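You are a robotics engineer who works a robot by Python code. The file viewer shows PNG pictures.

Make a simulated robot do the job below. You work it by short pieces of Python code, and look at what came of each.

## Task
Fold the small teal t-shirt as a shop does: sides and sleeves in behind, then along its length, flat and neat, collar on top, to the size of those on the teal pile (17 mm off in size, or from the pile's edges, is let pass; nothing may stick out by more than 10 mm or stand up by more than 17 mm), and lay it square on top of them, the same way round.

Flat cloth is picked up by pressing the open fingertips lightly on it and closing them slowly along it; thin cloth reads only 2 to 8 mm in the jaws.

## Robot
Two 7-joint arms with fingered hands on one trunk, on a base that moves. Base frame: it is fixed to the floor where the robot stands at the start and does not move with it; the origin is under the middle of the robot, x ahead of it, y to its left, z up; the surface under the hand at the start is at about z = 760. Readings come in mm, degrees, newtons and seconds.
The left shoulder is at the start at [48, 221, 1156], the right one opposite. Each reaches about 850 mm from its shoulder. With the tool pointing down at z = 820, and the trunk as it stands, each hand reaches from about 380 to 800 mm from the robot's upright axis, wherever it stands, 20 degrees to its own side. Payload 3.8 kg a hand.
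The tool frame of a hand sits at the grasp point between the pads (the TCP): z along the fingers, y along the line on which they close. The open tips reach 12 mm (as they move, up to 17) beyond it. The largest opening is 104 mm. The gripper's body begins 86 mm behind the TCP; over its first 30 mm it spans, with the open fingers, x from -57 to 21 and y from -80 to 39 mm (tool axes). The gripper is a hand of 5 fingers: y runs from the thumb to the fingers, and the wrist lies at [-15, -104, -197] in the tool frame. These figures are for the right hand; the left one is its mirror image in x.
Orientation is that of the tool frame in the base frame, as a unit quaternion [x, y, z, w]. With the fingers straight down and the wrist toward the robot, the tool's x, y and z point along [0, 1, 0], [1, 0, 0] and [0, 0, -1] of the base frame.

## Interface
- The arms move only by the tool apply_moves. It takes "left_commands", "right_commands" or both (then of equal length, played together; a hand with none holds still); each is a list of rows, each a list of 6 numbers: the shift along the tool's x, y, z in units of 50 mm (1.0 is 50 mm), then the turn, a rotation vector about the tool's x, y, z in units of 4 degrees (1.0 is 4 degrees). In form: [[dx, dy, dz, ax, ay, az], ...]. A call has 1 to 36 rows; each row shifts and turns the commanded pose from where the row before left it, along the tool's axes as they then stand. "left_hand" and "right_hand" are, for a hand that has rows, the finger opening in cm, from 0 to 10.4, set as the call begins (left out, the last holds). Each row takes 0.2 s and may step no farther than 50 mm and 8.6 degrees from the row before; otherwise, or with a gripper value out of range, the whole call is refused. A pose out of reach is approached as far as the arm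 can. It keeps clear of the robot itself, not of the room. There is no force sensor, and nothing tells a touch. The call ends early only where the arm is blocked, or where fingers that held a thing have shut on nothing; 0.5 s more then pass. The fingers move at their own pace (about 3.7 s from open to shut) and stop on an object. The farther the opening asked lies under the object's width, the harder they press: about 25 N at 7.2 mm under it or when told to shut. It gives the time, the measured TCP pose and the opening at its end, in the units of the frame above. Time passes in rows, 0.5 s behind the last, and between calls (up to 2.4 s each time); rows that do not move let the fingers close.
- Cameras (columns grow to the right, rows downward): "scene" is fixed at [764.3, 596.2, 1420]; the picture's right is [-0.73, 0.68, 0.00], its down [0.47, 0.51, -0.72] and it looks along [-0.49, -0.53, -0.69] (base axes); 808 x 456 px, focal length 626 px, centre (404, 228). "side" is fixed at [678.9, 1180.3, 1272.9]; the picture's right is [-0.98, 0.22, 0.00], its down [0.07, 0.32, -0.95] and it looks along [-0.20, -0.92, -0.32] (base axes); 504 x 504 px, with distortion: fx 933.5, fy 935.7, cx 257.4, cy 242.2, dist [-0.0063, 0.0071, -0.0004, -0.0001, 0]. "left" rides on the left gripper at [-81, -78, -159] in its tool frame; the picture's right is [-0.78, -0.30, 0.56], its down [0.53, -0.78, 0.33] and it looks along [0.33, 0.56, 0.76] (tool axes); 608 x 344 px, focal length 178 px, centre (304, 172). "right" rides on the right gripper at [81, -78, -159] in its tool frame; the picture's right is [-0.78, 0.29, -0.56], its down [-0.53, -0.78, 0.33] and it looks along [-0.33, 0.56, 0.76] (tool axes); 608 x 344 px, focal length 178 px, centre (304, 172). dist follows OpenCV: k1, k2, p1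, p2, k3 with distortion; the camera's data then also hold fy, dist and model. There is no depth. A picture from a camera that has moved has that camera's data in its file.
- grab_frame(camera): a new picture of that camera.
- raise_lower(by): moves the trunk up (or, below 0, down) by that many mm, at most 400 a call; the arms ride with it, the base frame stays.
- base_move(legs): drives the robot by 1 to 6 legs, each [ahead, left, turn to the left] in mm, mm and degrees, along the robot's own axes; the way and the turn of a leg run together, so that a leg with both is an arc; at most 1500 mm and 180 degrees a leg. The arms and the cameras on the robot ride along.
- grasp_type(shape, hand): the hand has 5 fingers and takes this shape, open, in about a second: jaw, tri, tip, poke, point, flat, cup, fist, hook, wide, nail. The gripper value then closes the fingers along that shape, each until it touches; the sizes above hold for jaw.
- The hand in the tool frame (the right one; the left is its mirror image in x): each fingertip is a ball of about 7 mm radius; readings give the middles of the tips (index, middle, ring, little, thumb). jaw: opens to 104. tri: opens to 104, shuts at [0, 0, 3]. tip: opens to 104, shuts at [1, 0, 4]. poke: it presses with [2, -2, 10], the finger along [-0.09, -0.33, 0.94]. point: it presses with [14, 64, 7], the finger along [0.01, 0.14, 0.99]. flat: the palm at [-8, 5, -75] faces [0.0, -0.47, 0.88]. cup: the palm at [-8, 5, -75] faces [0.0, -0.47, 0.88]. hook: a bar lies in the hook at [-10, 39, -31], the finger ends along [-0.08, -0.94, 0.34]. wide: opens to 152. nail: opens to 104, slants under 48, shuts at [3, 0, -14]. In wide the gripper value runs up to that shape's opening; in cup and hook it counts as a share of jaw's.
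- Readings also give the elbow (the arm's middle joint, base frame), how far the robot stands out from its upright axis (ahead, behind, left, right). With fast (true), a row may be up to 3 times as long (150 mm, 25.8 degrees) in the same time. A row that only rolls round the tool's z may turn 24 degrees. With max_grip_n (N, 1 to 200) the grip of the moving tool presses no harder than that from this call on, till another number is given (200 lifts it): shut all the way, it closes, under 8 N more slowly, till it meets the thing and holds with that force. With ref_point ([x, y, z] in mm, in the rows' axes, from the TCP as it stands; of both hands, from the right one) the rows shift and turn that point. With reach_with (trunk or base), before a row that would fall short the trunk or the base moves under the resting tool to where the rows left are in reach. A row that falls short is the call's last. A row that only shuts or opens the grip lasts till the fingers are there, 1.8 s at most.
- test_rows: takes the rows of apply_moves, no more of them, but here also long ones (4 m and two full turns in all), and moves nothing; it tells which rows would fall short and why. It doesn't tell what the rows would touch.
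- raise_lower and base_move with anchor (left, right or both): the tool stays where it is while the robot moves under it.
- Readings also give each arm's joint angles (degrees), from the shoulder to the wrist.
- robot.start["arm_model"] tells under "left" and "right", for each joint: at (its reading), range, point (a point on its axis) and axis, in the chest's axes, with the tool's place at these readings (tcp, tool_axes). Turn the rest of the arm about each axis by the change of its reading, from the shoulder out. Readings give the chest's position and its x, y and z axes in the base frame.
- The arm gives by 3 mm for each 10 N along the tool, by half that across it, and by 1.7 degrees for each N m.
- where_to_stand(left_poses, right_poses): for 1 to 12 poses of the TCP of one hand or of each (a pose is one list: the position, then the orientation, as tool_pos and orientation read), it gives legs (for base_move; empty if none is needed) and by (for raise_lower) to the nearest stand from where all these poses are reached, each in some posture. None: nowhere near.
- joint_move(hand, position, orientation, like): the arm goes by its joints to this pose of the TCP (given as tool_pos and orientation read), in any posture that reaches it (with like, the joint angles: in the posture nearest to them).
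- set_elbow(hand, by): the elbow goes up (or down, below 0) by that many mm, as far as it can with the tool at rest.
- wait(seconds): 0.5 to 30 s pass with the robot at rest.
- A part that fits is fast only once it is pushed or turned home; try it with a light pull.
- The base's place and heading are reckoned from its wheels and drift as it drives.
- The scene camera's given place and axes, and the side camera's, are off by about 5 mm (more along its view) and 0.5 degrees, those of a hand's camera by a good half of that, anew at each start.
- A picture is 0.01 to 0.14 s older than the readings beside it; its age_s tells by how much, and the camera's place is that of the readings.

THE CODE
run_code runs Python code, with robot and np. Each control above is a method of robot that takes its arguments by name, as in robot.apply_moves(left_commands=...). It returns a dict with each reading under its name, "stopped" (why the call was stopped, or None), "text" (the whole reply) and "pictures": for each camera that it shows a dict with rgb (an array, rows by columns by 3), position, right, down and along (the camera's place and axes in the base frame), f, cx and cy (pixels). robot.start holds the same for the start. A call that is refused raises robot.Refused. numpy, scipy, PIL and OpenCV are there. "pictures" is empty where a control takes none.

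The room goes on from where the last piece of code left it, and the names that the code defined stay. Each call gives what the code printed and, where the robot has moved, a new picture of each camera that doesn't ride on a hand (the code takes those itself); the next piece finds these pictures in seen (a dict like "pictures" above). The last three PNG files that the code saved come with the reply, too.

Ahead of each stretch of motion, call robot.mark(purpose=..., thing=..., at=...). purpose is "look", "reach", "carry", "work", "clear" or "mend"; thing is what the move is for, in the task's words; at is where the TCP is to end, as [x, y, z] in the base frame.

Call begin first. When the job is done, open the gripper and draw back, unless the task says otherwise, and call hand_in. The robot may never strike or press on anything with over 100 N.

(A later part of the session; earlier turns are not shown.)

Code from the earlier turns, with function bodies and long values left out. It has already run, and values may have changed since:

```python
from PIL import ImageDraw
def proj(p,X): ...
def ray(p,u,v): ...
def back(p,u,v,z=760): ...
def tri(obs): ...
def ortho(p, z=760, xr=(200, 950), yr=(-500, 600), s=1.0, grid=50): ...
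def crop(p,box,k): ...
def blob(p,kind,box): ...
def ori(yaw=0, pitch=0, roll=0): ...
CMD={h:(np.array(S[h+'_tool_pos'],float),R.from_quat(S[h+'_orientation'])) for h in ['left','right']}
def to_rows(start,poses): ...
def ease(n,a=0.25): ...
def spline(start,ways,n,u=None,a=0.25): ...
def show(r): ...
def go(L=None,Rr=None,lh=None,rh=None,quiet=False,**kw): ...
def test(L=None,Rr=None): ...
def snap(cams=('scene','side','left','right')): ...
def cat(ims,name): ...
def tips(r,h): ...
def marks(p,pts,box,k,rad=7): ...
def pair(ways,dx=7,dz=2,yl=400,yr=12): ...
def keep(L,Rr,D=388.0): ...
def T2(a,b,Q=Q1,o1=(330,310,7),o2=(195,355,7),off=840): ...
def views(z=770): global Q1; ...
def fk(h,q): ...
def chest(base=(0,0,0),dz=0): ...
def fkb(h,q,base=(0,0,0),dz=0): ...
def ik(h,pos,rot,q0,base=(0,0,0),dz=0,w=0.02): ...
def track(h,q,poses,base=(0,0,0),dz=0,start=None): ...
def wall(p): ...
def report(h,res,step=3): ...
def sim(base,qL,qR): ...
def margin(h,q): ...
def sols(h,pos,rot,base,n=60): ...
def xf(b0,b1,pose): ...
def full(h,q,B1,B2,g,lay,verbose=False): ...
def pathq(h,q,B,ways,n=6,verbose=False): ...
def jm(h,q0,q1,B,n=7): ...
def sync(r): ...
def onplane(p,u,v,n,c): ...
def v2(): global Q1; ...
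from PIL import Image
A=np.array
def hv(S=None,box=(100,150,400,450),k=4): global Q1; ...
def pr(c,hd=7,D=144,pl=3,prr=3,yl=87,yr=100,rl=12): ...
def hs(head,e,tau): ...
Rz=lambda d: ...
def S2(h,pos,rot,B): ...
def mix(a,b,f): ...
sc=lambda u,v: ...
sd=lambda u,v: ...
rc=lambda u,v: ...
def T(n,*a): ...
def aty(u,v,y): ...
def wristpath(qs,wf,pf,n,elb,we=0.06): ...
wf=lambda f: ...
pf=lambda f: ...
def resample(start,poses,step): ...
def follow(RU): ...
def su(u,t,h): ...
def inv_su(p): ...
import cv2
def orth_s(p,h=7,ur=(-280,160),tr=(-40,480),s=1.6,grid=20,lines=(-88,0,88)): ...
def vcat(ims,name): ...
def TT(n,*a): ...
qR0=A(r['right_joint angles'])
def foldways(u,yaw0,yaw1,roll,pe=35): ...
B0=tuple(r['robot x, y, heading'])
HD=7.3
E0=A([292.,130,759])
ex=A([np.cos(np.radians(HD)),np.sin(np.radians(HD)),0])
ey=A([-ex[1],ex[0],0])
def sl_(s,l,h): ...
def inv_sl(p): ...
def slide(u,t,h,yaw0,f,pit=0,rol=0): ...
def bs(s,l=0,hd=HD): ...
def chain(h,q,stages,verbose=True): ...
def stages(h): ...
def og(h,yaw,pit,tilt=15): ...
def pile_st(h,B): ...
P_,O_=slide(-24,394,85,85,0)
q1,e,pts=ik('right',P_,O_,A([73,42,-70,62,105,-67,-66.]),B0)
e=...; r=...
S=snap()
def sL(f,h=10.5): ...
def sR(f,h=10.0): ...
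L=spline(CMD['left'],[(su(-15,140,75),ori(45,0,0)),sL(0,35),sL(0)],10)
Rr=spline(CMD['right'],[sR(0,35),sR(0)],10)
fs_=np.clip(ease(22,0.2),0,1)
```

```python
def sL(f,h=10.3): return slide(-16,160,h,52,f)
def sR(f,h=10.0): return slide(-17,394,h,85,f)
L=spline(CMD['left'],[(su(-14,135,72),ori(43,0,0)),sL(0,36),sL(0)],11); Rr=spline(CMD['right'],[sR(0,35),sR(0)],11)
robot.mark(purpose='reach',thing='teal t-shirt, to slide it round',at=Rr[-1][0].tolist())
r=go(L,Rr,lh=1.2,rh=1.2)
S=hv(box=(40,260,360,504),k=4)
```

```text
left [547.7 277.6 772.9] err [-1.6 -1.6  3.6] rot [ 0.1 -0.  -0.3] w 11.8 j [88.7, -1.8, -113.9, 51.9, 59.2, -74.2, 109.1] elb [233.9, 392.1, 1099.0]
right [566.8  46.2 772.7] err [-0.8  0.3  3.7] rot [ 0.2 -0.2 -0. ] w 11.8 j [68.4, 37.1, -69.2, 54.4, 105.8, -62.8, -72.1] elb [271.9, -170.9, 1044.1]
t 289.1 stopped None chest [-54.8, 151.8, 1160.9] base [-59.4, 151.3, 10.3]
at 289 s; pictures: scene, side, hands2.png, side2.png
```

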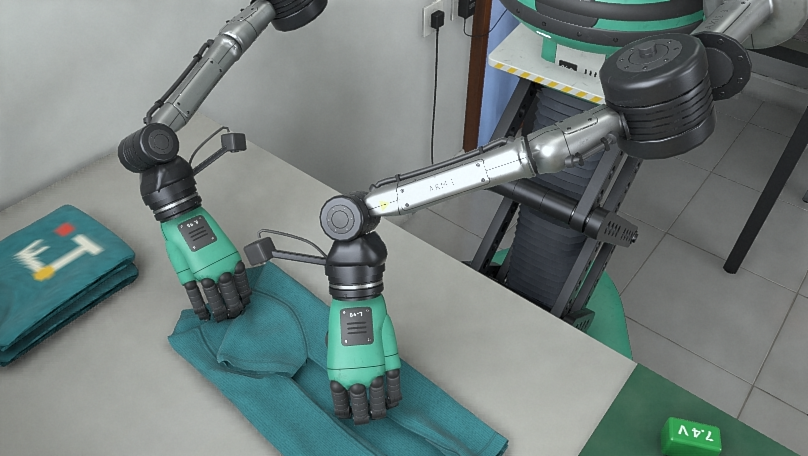

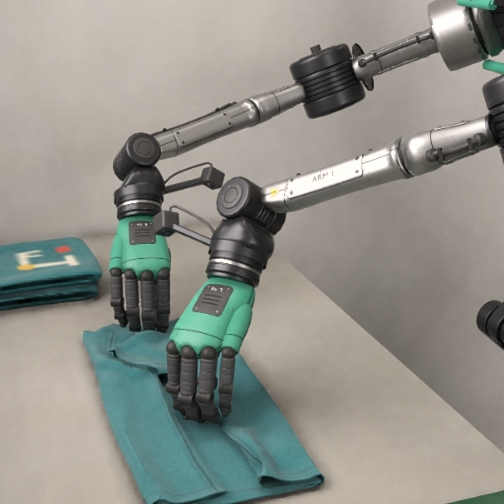

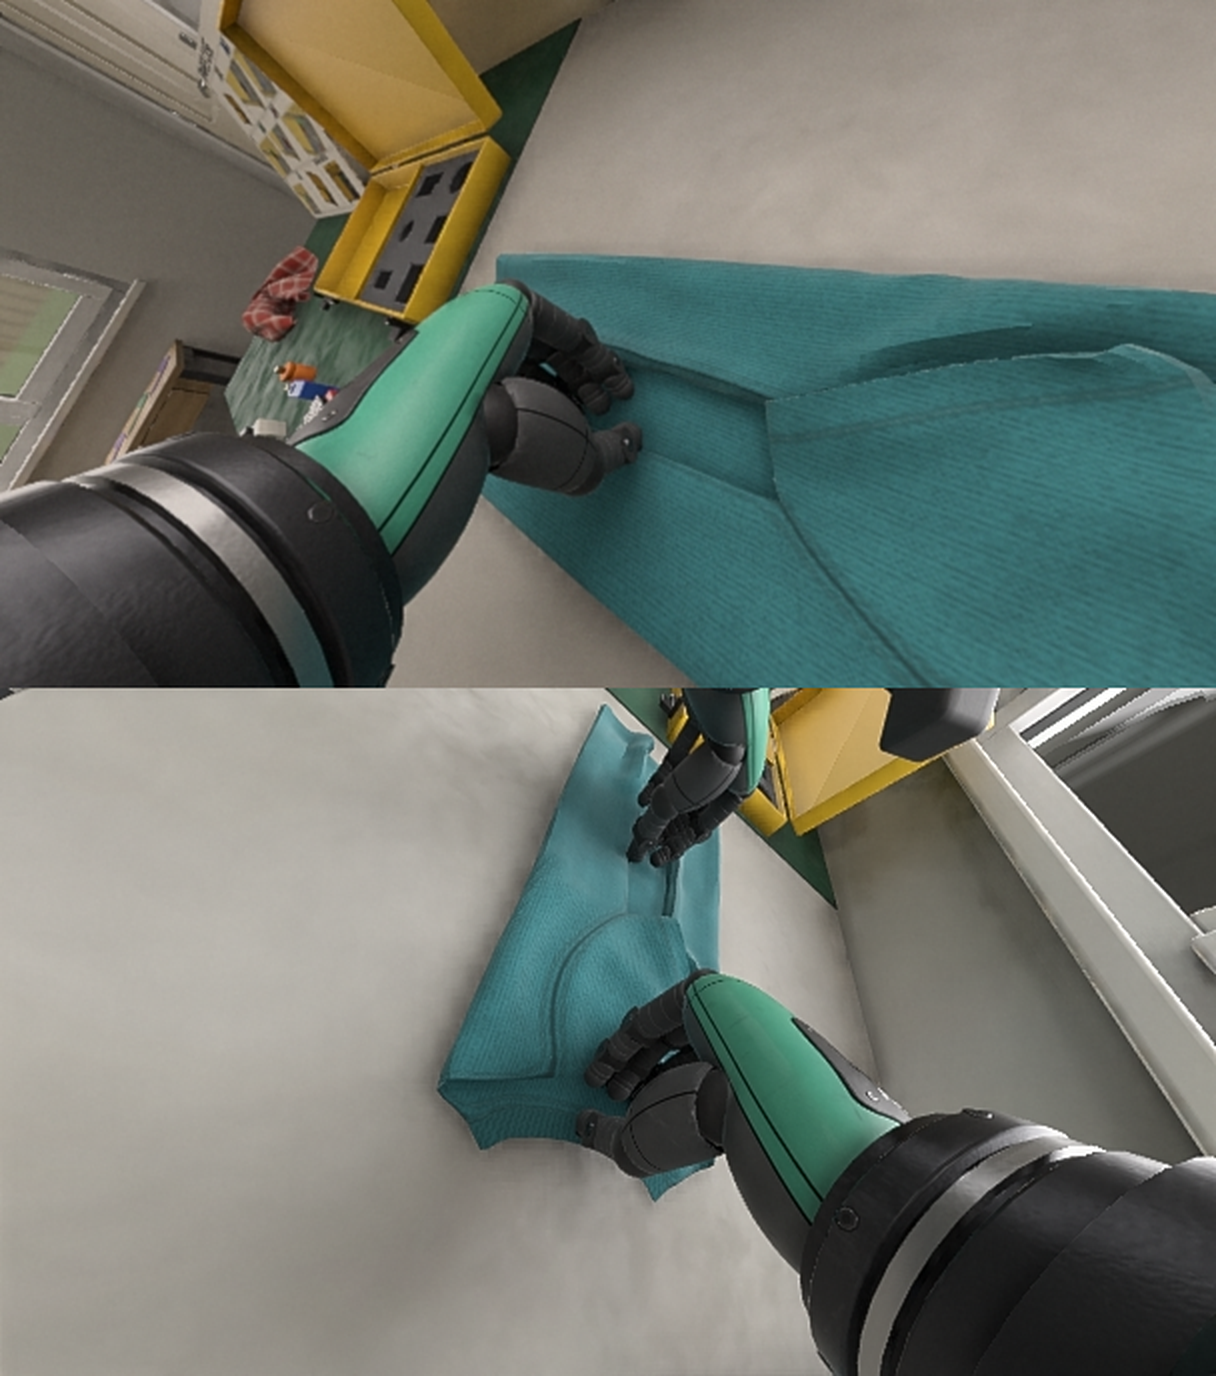

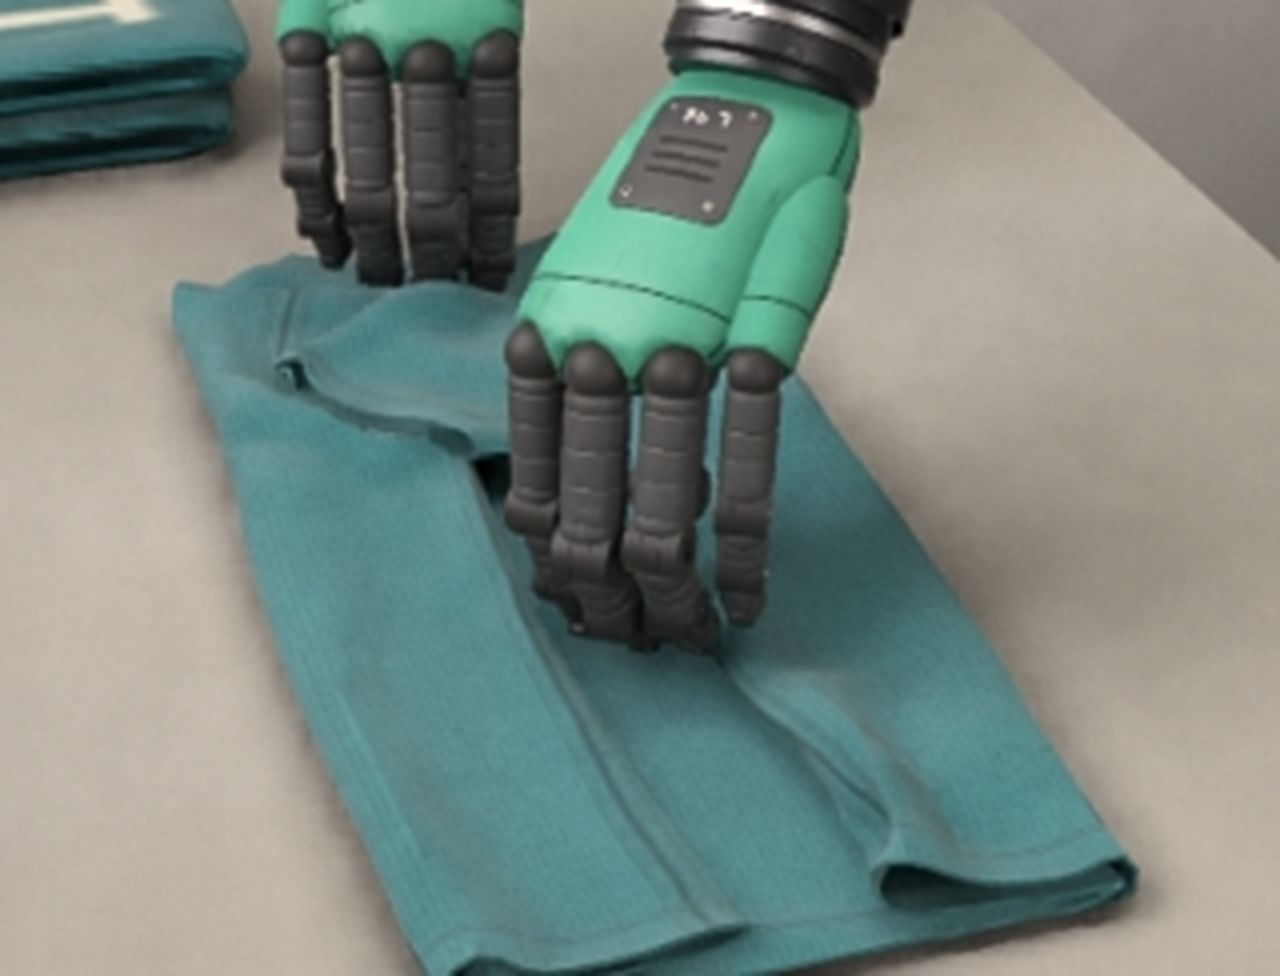

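```python
def sL(f): return slide(-16,160-2*min(1,f*3),10.3+1.0*min(1,f*8),52,f)
def sR(f): return slide(-17,394,10.0+1.0*min(1,f*8),85,f)
fs_=0.33*np.clip(ease(10,0.25),0,1)
robot.mark(purpose='work',thing='teal t-shirt, slid round on the table',at=sR(1)[0].tolist())
r=go([sL(f) for f in fs_],[sR(f) for f in fs_])
S=hv(box=(0,260,400,504),k=3)
```

```text
left [564.6 254.6 772.8] err [-1.1 -0.8  2.5] rot [ 0.3 -0.   0. ] w 14.0 j [90.0, 3.4, -114.1, 58.9, 54.7, -57.9, 89.2] elb [232.9, 419.1, 1104.0]
right [468.1  40.7 773.6] err [-0.3  0.3  3.6] rot [ 0.1 -0.1  0. ] w 11.8 j [64.4, 63.0, -80.3, 101.7, 76.7, -36.8, -9.1] elb [202.1, -276.9, 1072.0]
t 291.7 stopped None chest [-54.2, 152.3, 1160.2] base [-59.4, 151.3, 10.3]
at 292 s; pictures: scene, side, hands2.png, side2.png
```

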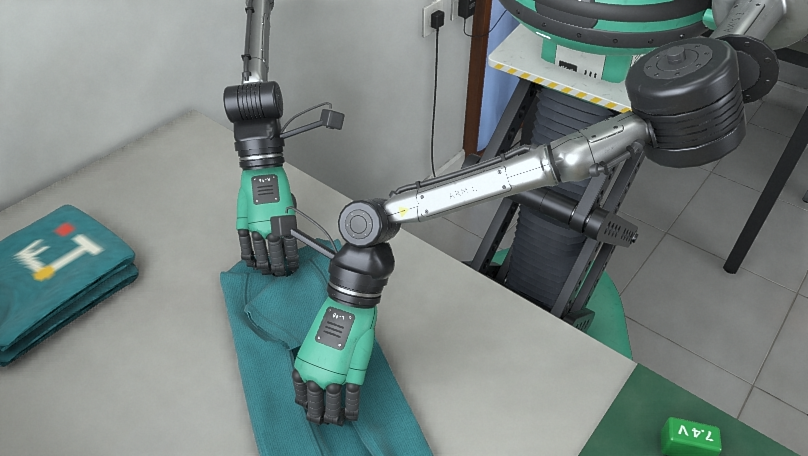

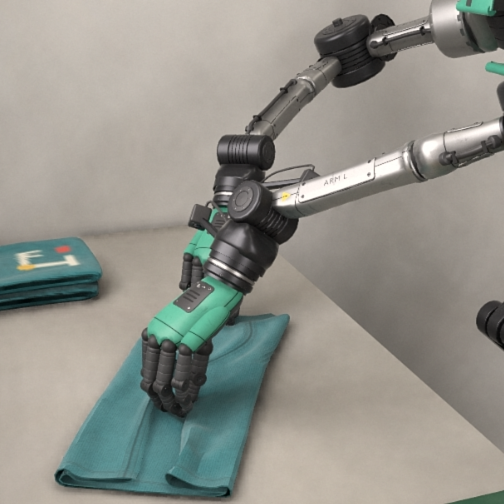

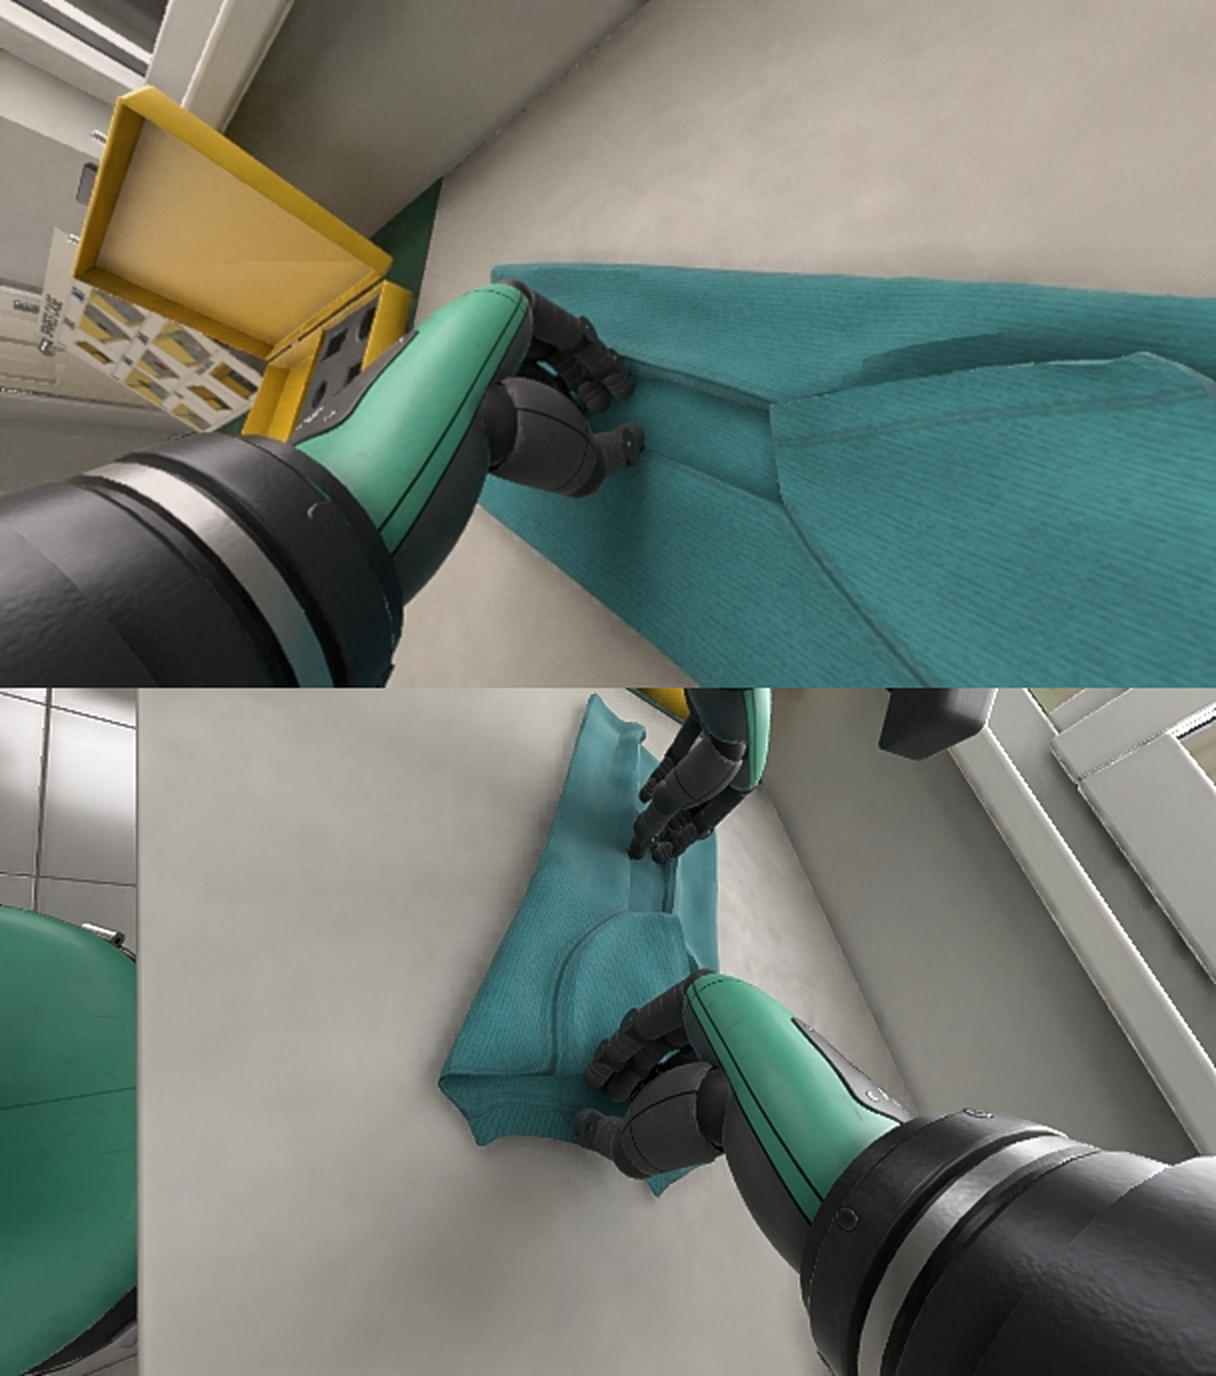

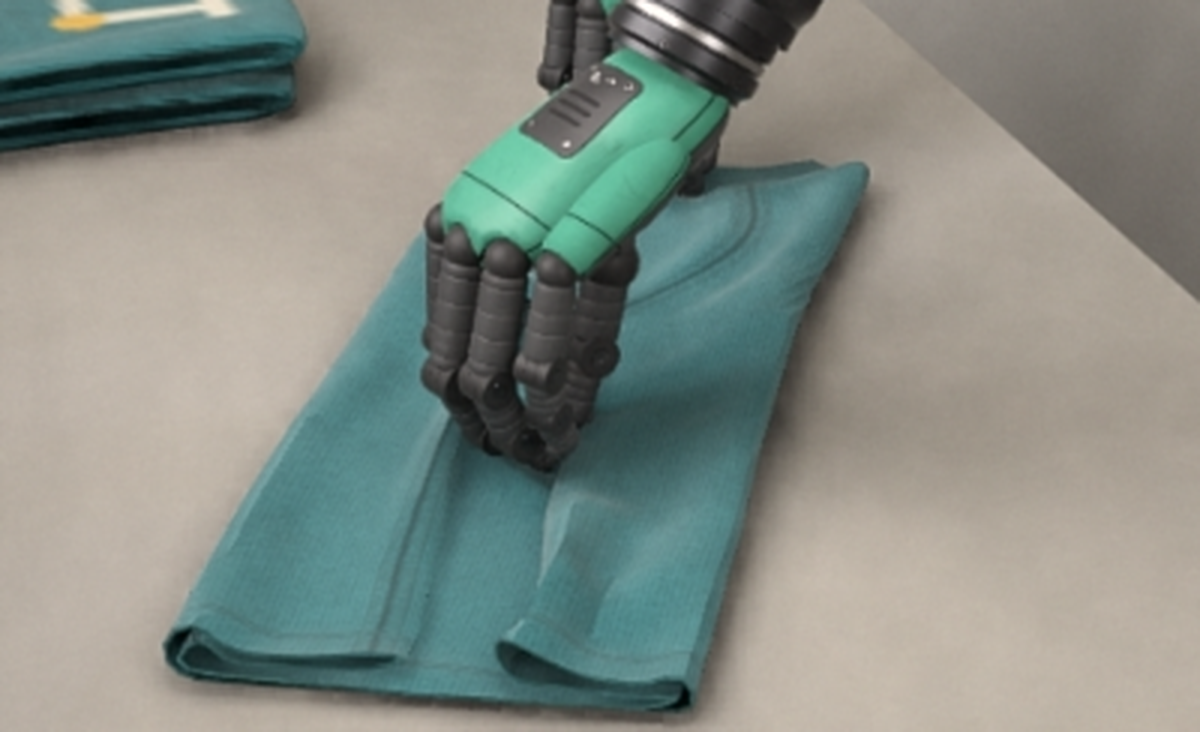

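```python
fs_=0.33+0.67*np.clip(ease(18,0.2),0,1)
L=[sL(f) for f in fs_]; Rr=[(sR(f)[0]+A([0,0,0.6]),sR(f)[1]) for f in fs_]
t=test(L,Rr)
if 'every row is in reach' in t['text']:
    r=go(L,Rr)
    S=hv(box=(0,260,504,504),k=3)
def orth_l(p,h=7,sr=(-80,500),lr=(-160,160),s=2.0,grid=20,lines=(-88,88)):
    ss=np.arange(sr[0],sr[1],1/s); ls=np.arange(lr[1],lr[0],-1/s)
    Ll,Ss=np.meshgrid(ls,ss,indexing='ij')
    uv=proj(p,E0+Ss[...,None]*ex+Ll[...,None]*ey+A([0,0,h])).astype('f4')
    zc=(E0+Ss[...,None]*ex+Ll[...,None]*ey+A([0,0,h])-A(p['position']))@A(p['along']); uv[zc<10]=-10
    im=Image.fromarray(cv2.remap(p['rgb'],uv[...,0]-0.5,uv[...,1]-0.5,cv2.INTER_CUBIC)); D_=ImageDraw.Draw(im,'RGBA')
    for l in np.arange(np.ceil(lr[0]/grid)*grid,lr[1],grid):
        y=(lr[1]-l)*s; D_.line([0,y,im.size[0],y],fill=(255,255,0,45)); D_.text((2,y),str(int(l)),fill=(255,0,0,255))
    for t_ in np.arange(np.ceil(sr[0]/grid)*grid,sr[1],grid):
        x=(t_-sr[0])*s; D_.line([x,0,x,im.size[1]],fill=(255,255,0,45))
        if t_%(2*grid)==0: D_.text((x,2),str(int(t_)),fill=(255,0,0,255))
    for l in lines:
        y=(lr[1]-l)*s; D_.line([0,y,im.size[0],y],fill=(255,0,0,130))
    return im
vcat([orth_l(S[c]) for c in ('scene','side')],'/tmp/o2.png')
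```

```text
every row is in reach
left fingertips at the last pose, as now bent (base frame): [[582.0, 154.0, 766.0], [592.0, 168.0, 766.0], [602.0, 180.0, 770.0], [612.0, 192.0, 782.0], [563.0, 175.0, 767.0]]
right fingertips at the last pose, as now bent (base frame): [[355.0, 143.0, 767.0], [354.0, 126.0, 767.0], [354.0, 110.0, 771.0], [356.0, 94.0, 783.0], [328.0, 138.0, 768.0]]
left [575.5 166.7 771.9] err [-1.  -0.8  1.6] rot [ 0.6 -0.1 -0.1] w 5.3 j [83.1, -1.1, -102.4, 42.5, 88.6, -34.5, -0.3] elb [229.0, 392.2, 1076.0]
right [341.5 137.5 772.6] err [-0.8 -0.9  2. ] rot [-0.  -0.3  0.3] w 9.5 j [46.5, 41.8, -77.1, 125.9, 9.5, -92.5, 89.3] elb [207.0, -201.8, 975.1]
t 295.7 stopped None chest [-53.7, 152.2, 1160.5] base [-59.4, 151.3, 10.3]
at 296 s; pictures: scene, side, hands2.png, side2.png, o2.png
```

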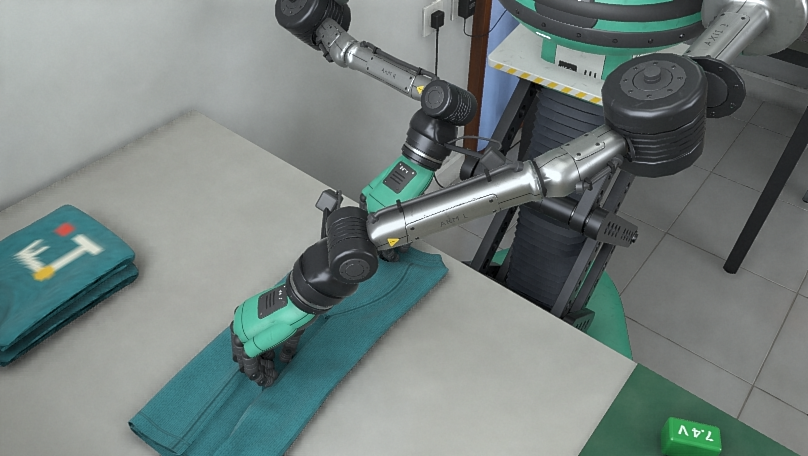

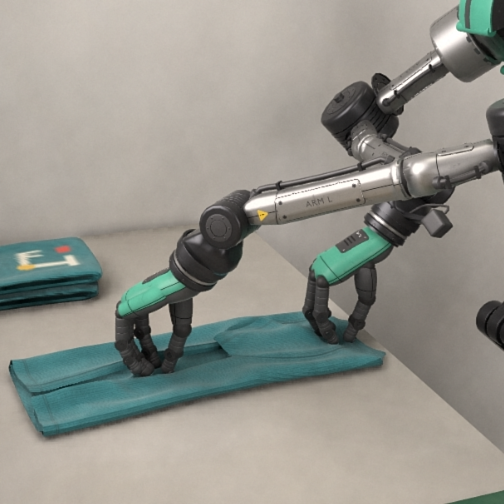

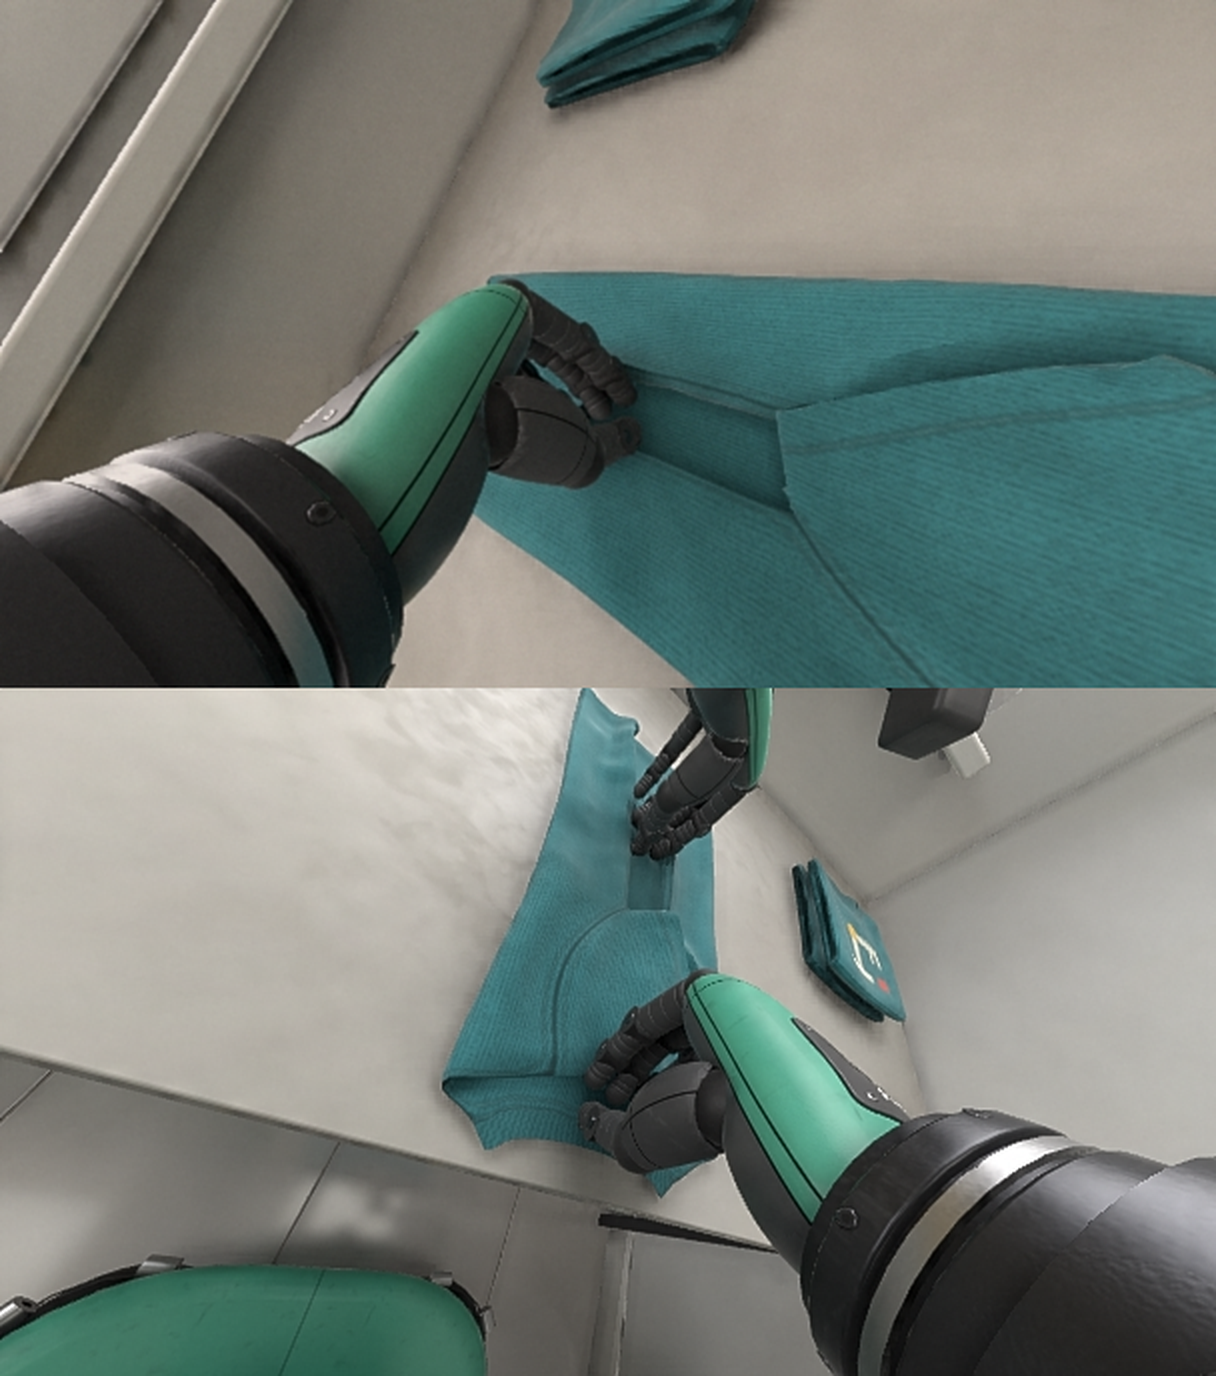

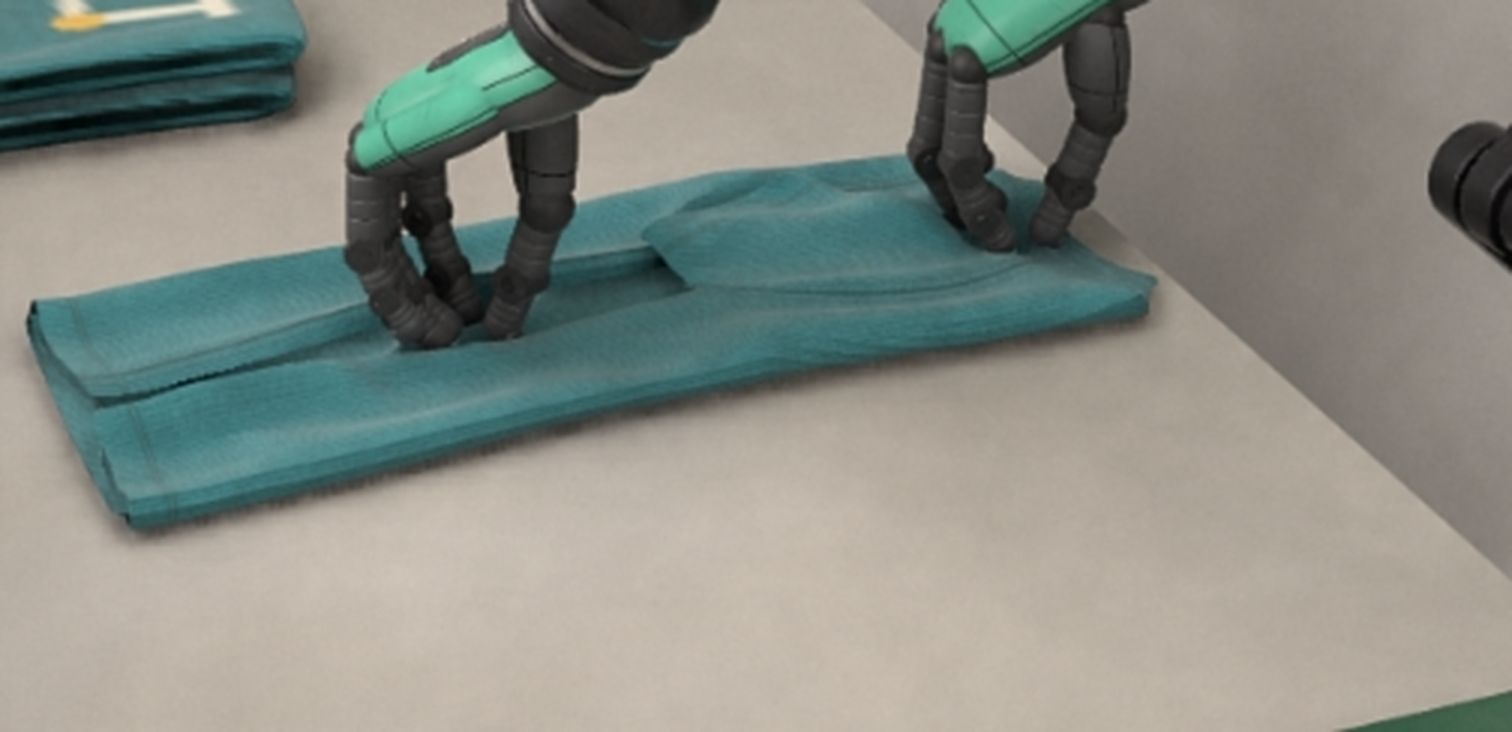

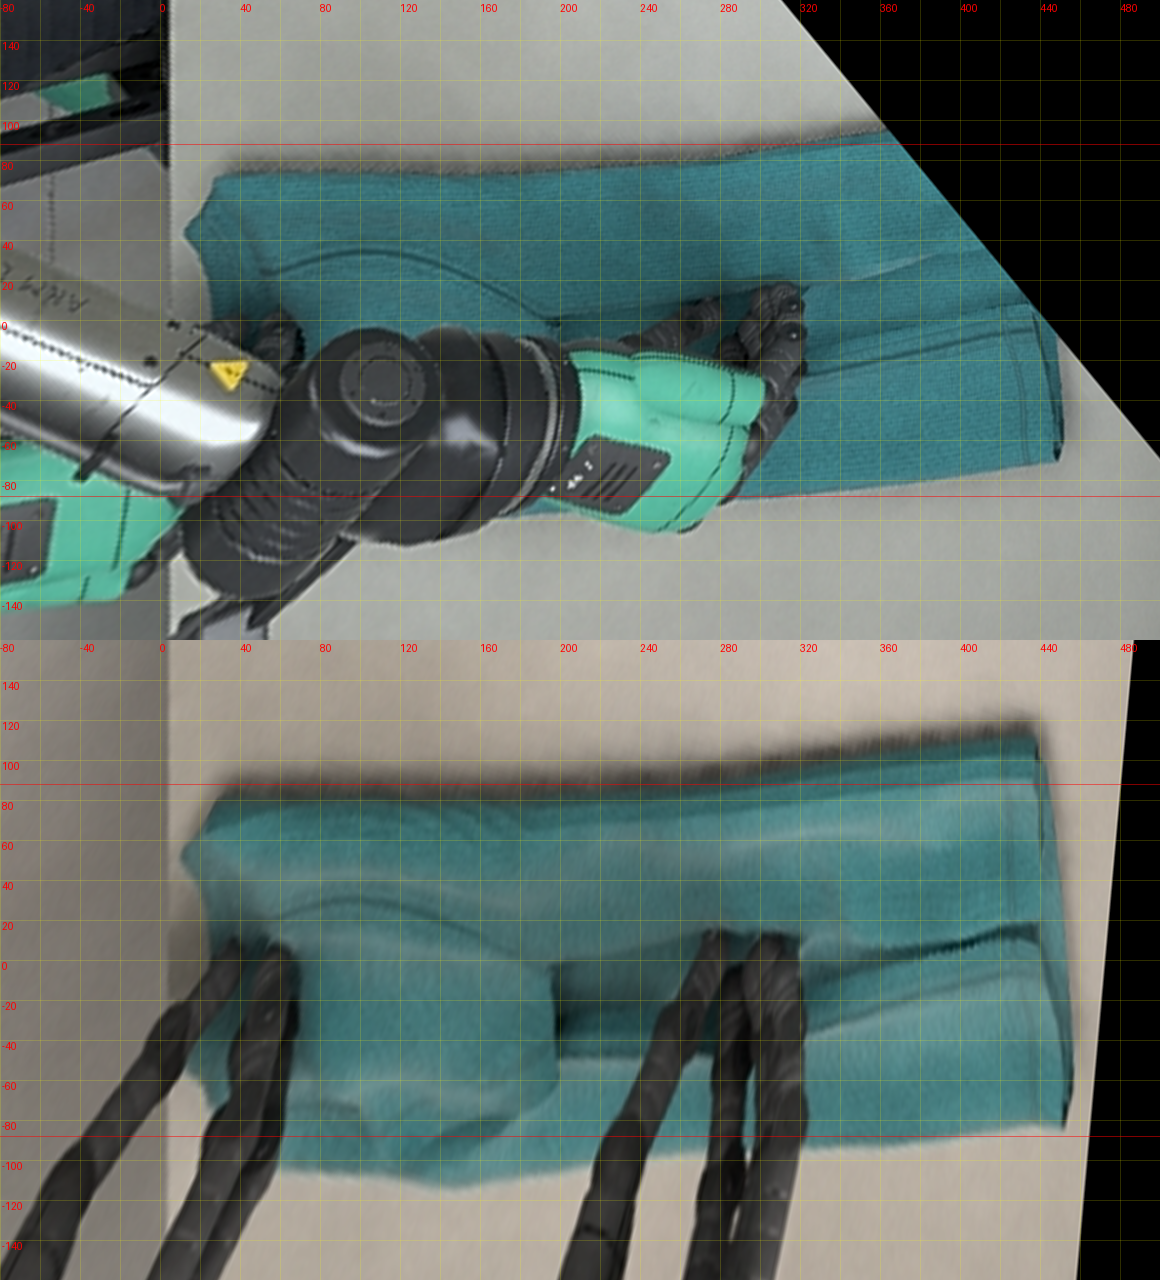

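```python
def rel_pose(P,Bfrom,Bto):
    # pose P (wanted with the base at Bto) as it is while the base still stands at Bfrom
    d=Rz(Bfrom[2]-Bto[2]); return (d.apply(P[0]-A([Bto[0],Bto[1],0]))+A([Bfrom[0],Bfrom[1],0]),d*P[1])
def leg(Bf,Bt):
    th=np.radians(Bt[2]-Bf[2]); d=Rz(-Bf[2]).apply(A([Bt[0]-Bf[0],Bt[1]-Bf[1],0]))[:2]
    if abs(th)>1e-4:
        V=A([[np.sin(th),-(1-np.cos(th))],[1-np.cos(th),np.sin(th)]])/th; d=np.linalg.solve(V,d)
    return [float(d[0]),float(d[1]),float(np.degrees(th))]
Bn=tuple(r['robot x, y, heading']); Bh=bs(-280,-5)
hL=(sl_(405,82,85),ori(HD+5-10,0,-10)); hR=(sl_(416,-48,85),ori(HD+5+10,0,10))
pL_,pR_=rel_pose(hL,Bn,Bh),rel_pose(hR,Bn,Bh); print(pL_[0],pR_[0],leg(Bn,Bh))
L=spline(CMD['left'],[(CMD['left'][0]+A([0,2,35]),CMD['left'][1]),(A([600,290,845]),ori(-8,0,-7)),pL_,pL_],16,u=[0,0.2,0.55,0.85,1])
Rr=spline(CMD['right'],[(CMD['right'][0]+A([2,0,40]),CMD['right'][1]),(A([450,150,850]),ori(10,0,6)),pR_],16,u=[0,0.22,0.55,1])
t=test(L,Rr)
if 'every row is in reach' in t['text']:
    robot.mark(purpose='reach',thing='hem corners of the teal t-shirt',at=hR[0].tolist())
    r=go(L,Rr,lh=3.2,rh=3.2)
    r=robot.base_move(legs=[leg(Bn,Bh)]); sync(r); show(r)
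    S=hv(box=(0,260,504,504),k=3)
    vcat([orth_l(S[c],s=1.8) for c in ('scene','left','right')],'/tmp/o2.png')
```

```text
[599.00545827 359.37751565 844.        ] [633.07248165 233.43928509 844.        ] [63.9772271590271, -72.48550834064082, -3.000000000000001]
every row is in reach
left fingertips at the last pose, as now bent (base frame): [[607.0, 352.0, 841.0], [606.0, 369.0, 838.0], [599.0, 385.0, 840.0], [601.0, 403.0, 849.0], [587.0, 356.0, 841.0]]
right fingertips at the last pose, as now bent (base frame): [[641.0, 244.0, 842.0], [646.0, 228.0, 838.0], [650.0, 212.0, 839.0], [659.0, 196.0, 849.0], [623.0, 229.0, 842.0]]
left [597.6 358.1 844. ] err [-1.4 -1.3  0. ] rot [ 0.2  0.1 -0.2] w 31.4 j [95.5, 24.7, -108.7, 64.5, 75.6, -37.5, 50.2] elb [201.0, 521.0, 1136.3]
right [632.1 233.3 843.8] err [-1.  -0.1 -0.2] rot [ 0.1  0.3 -0.1] w 31.6 j [72.7, 14.0, -61.7, 52.0, 55.3, -53.0, 20.8] elb [296.9, -56.2, 1046.9]
t 299.4 stopped None chest [-52.9, 152.2, 1160.7] base [-59.4, 151.3, 10.3]
left [678.8 264.4 843.9] err [0. 0. 0.] rot [0. 0. 0.] w 31.4 j [95.5, 24.7, -108.7, 64.5, 75.6, -37.6, 50.1] elb [292.0, 447.2, 1136.0]
right [706.9 138.2 843.8] err [0. 0. 0.] rot [0. 0. 0.] w 31.6 j [72.6, 14.1, -61.7, 52.1, 55.2, -53.0, 21.0] elb [358.0, -134.1, 1046.0]
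t 301.2 stopped None chest [18.7, 91.6, 1160.7] base [9.2, 93.0, 7.3]
at 301 s; pictures: scene, side, hands2.png, side2.png, o2.png
```

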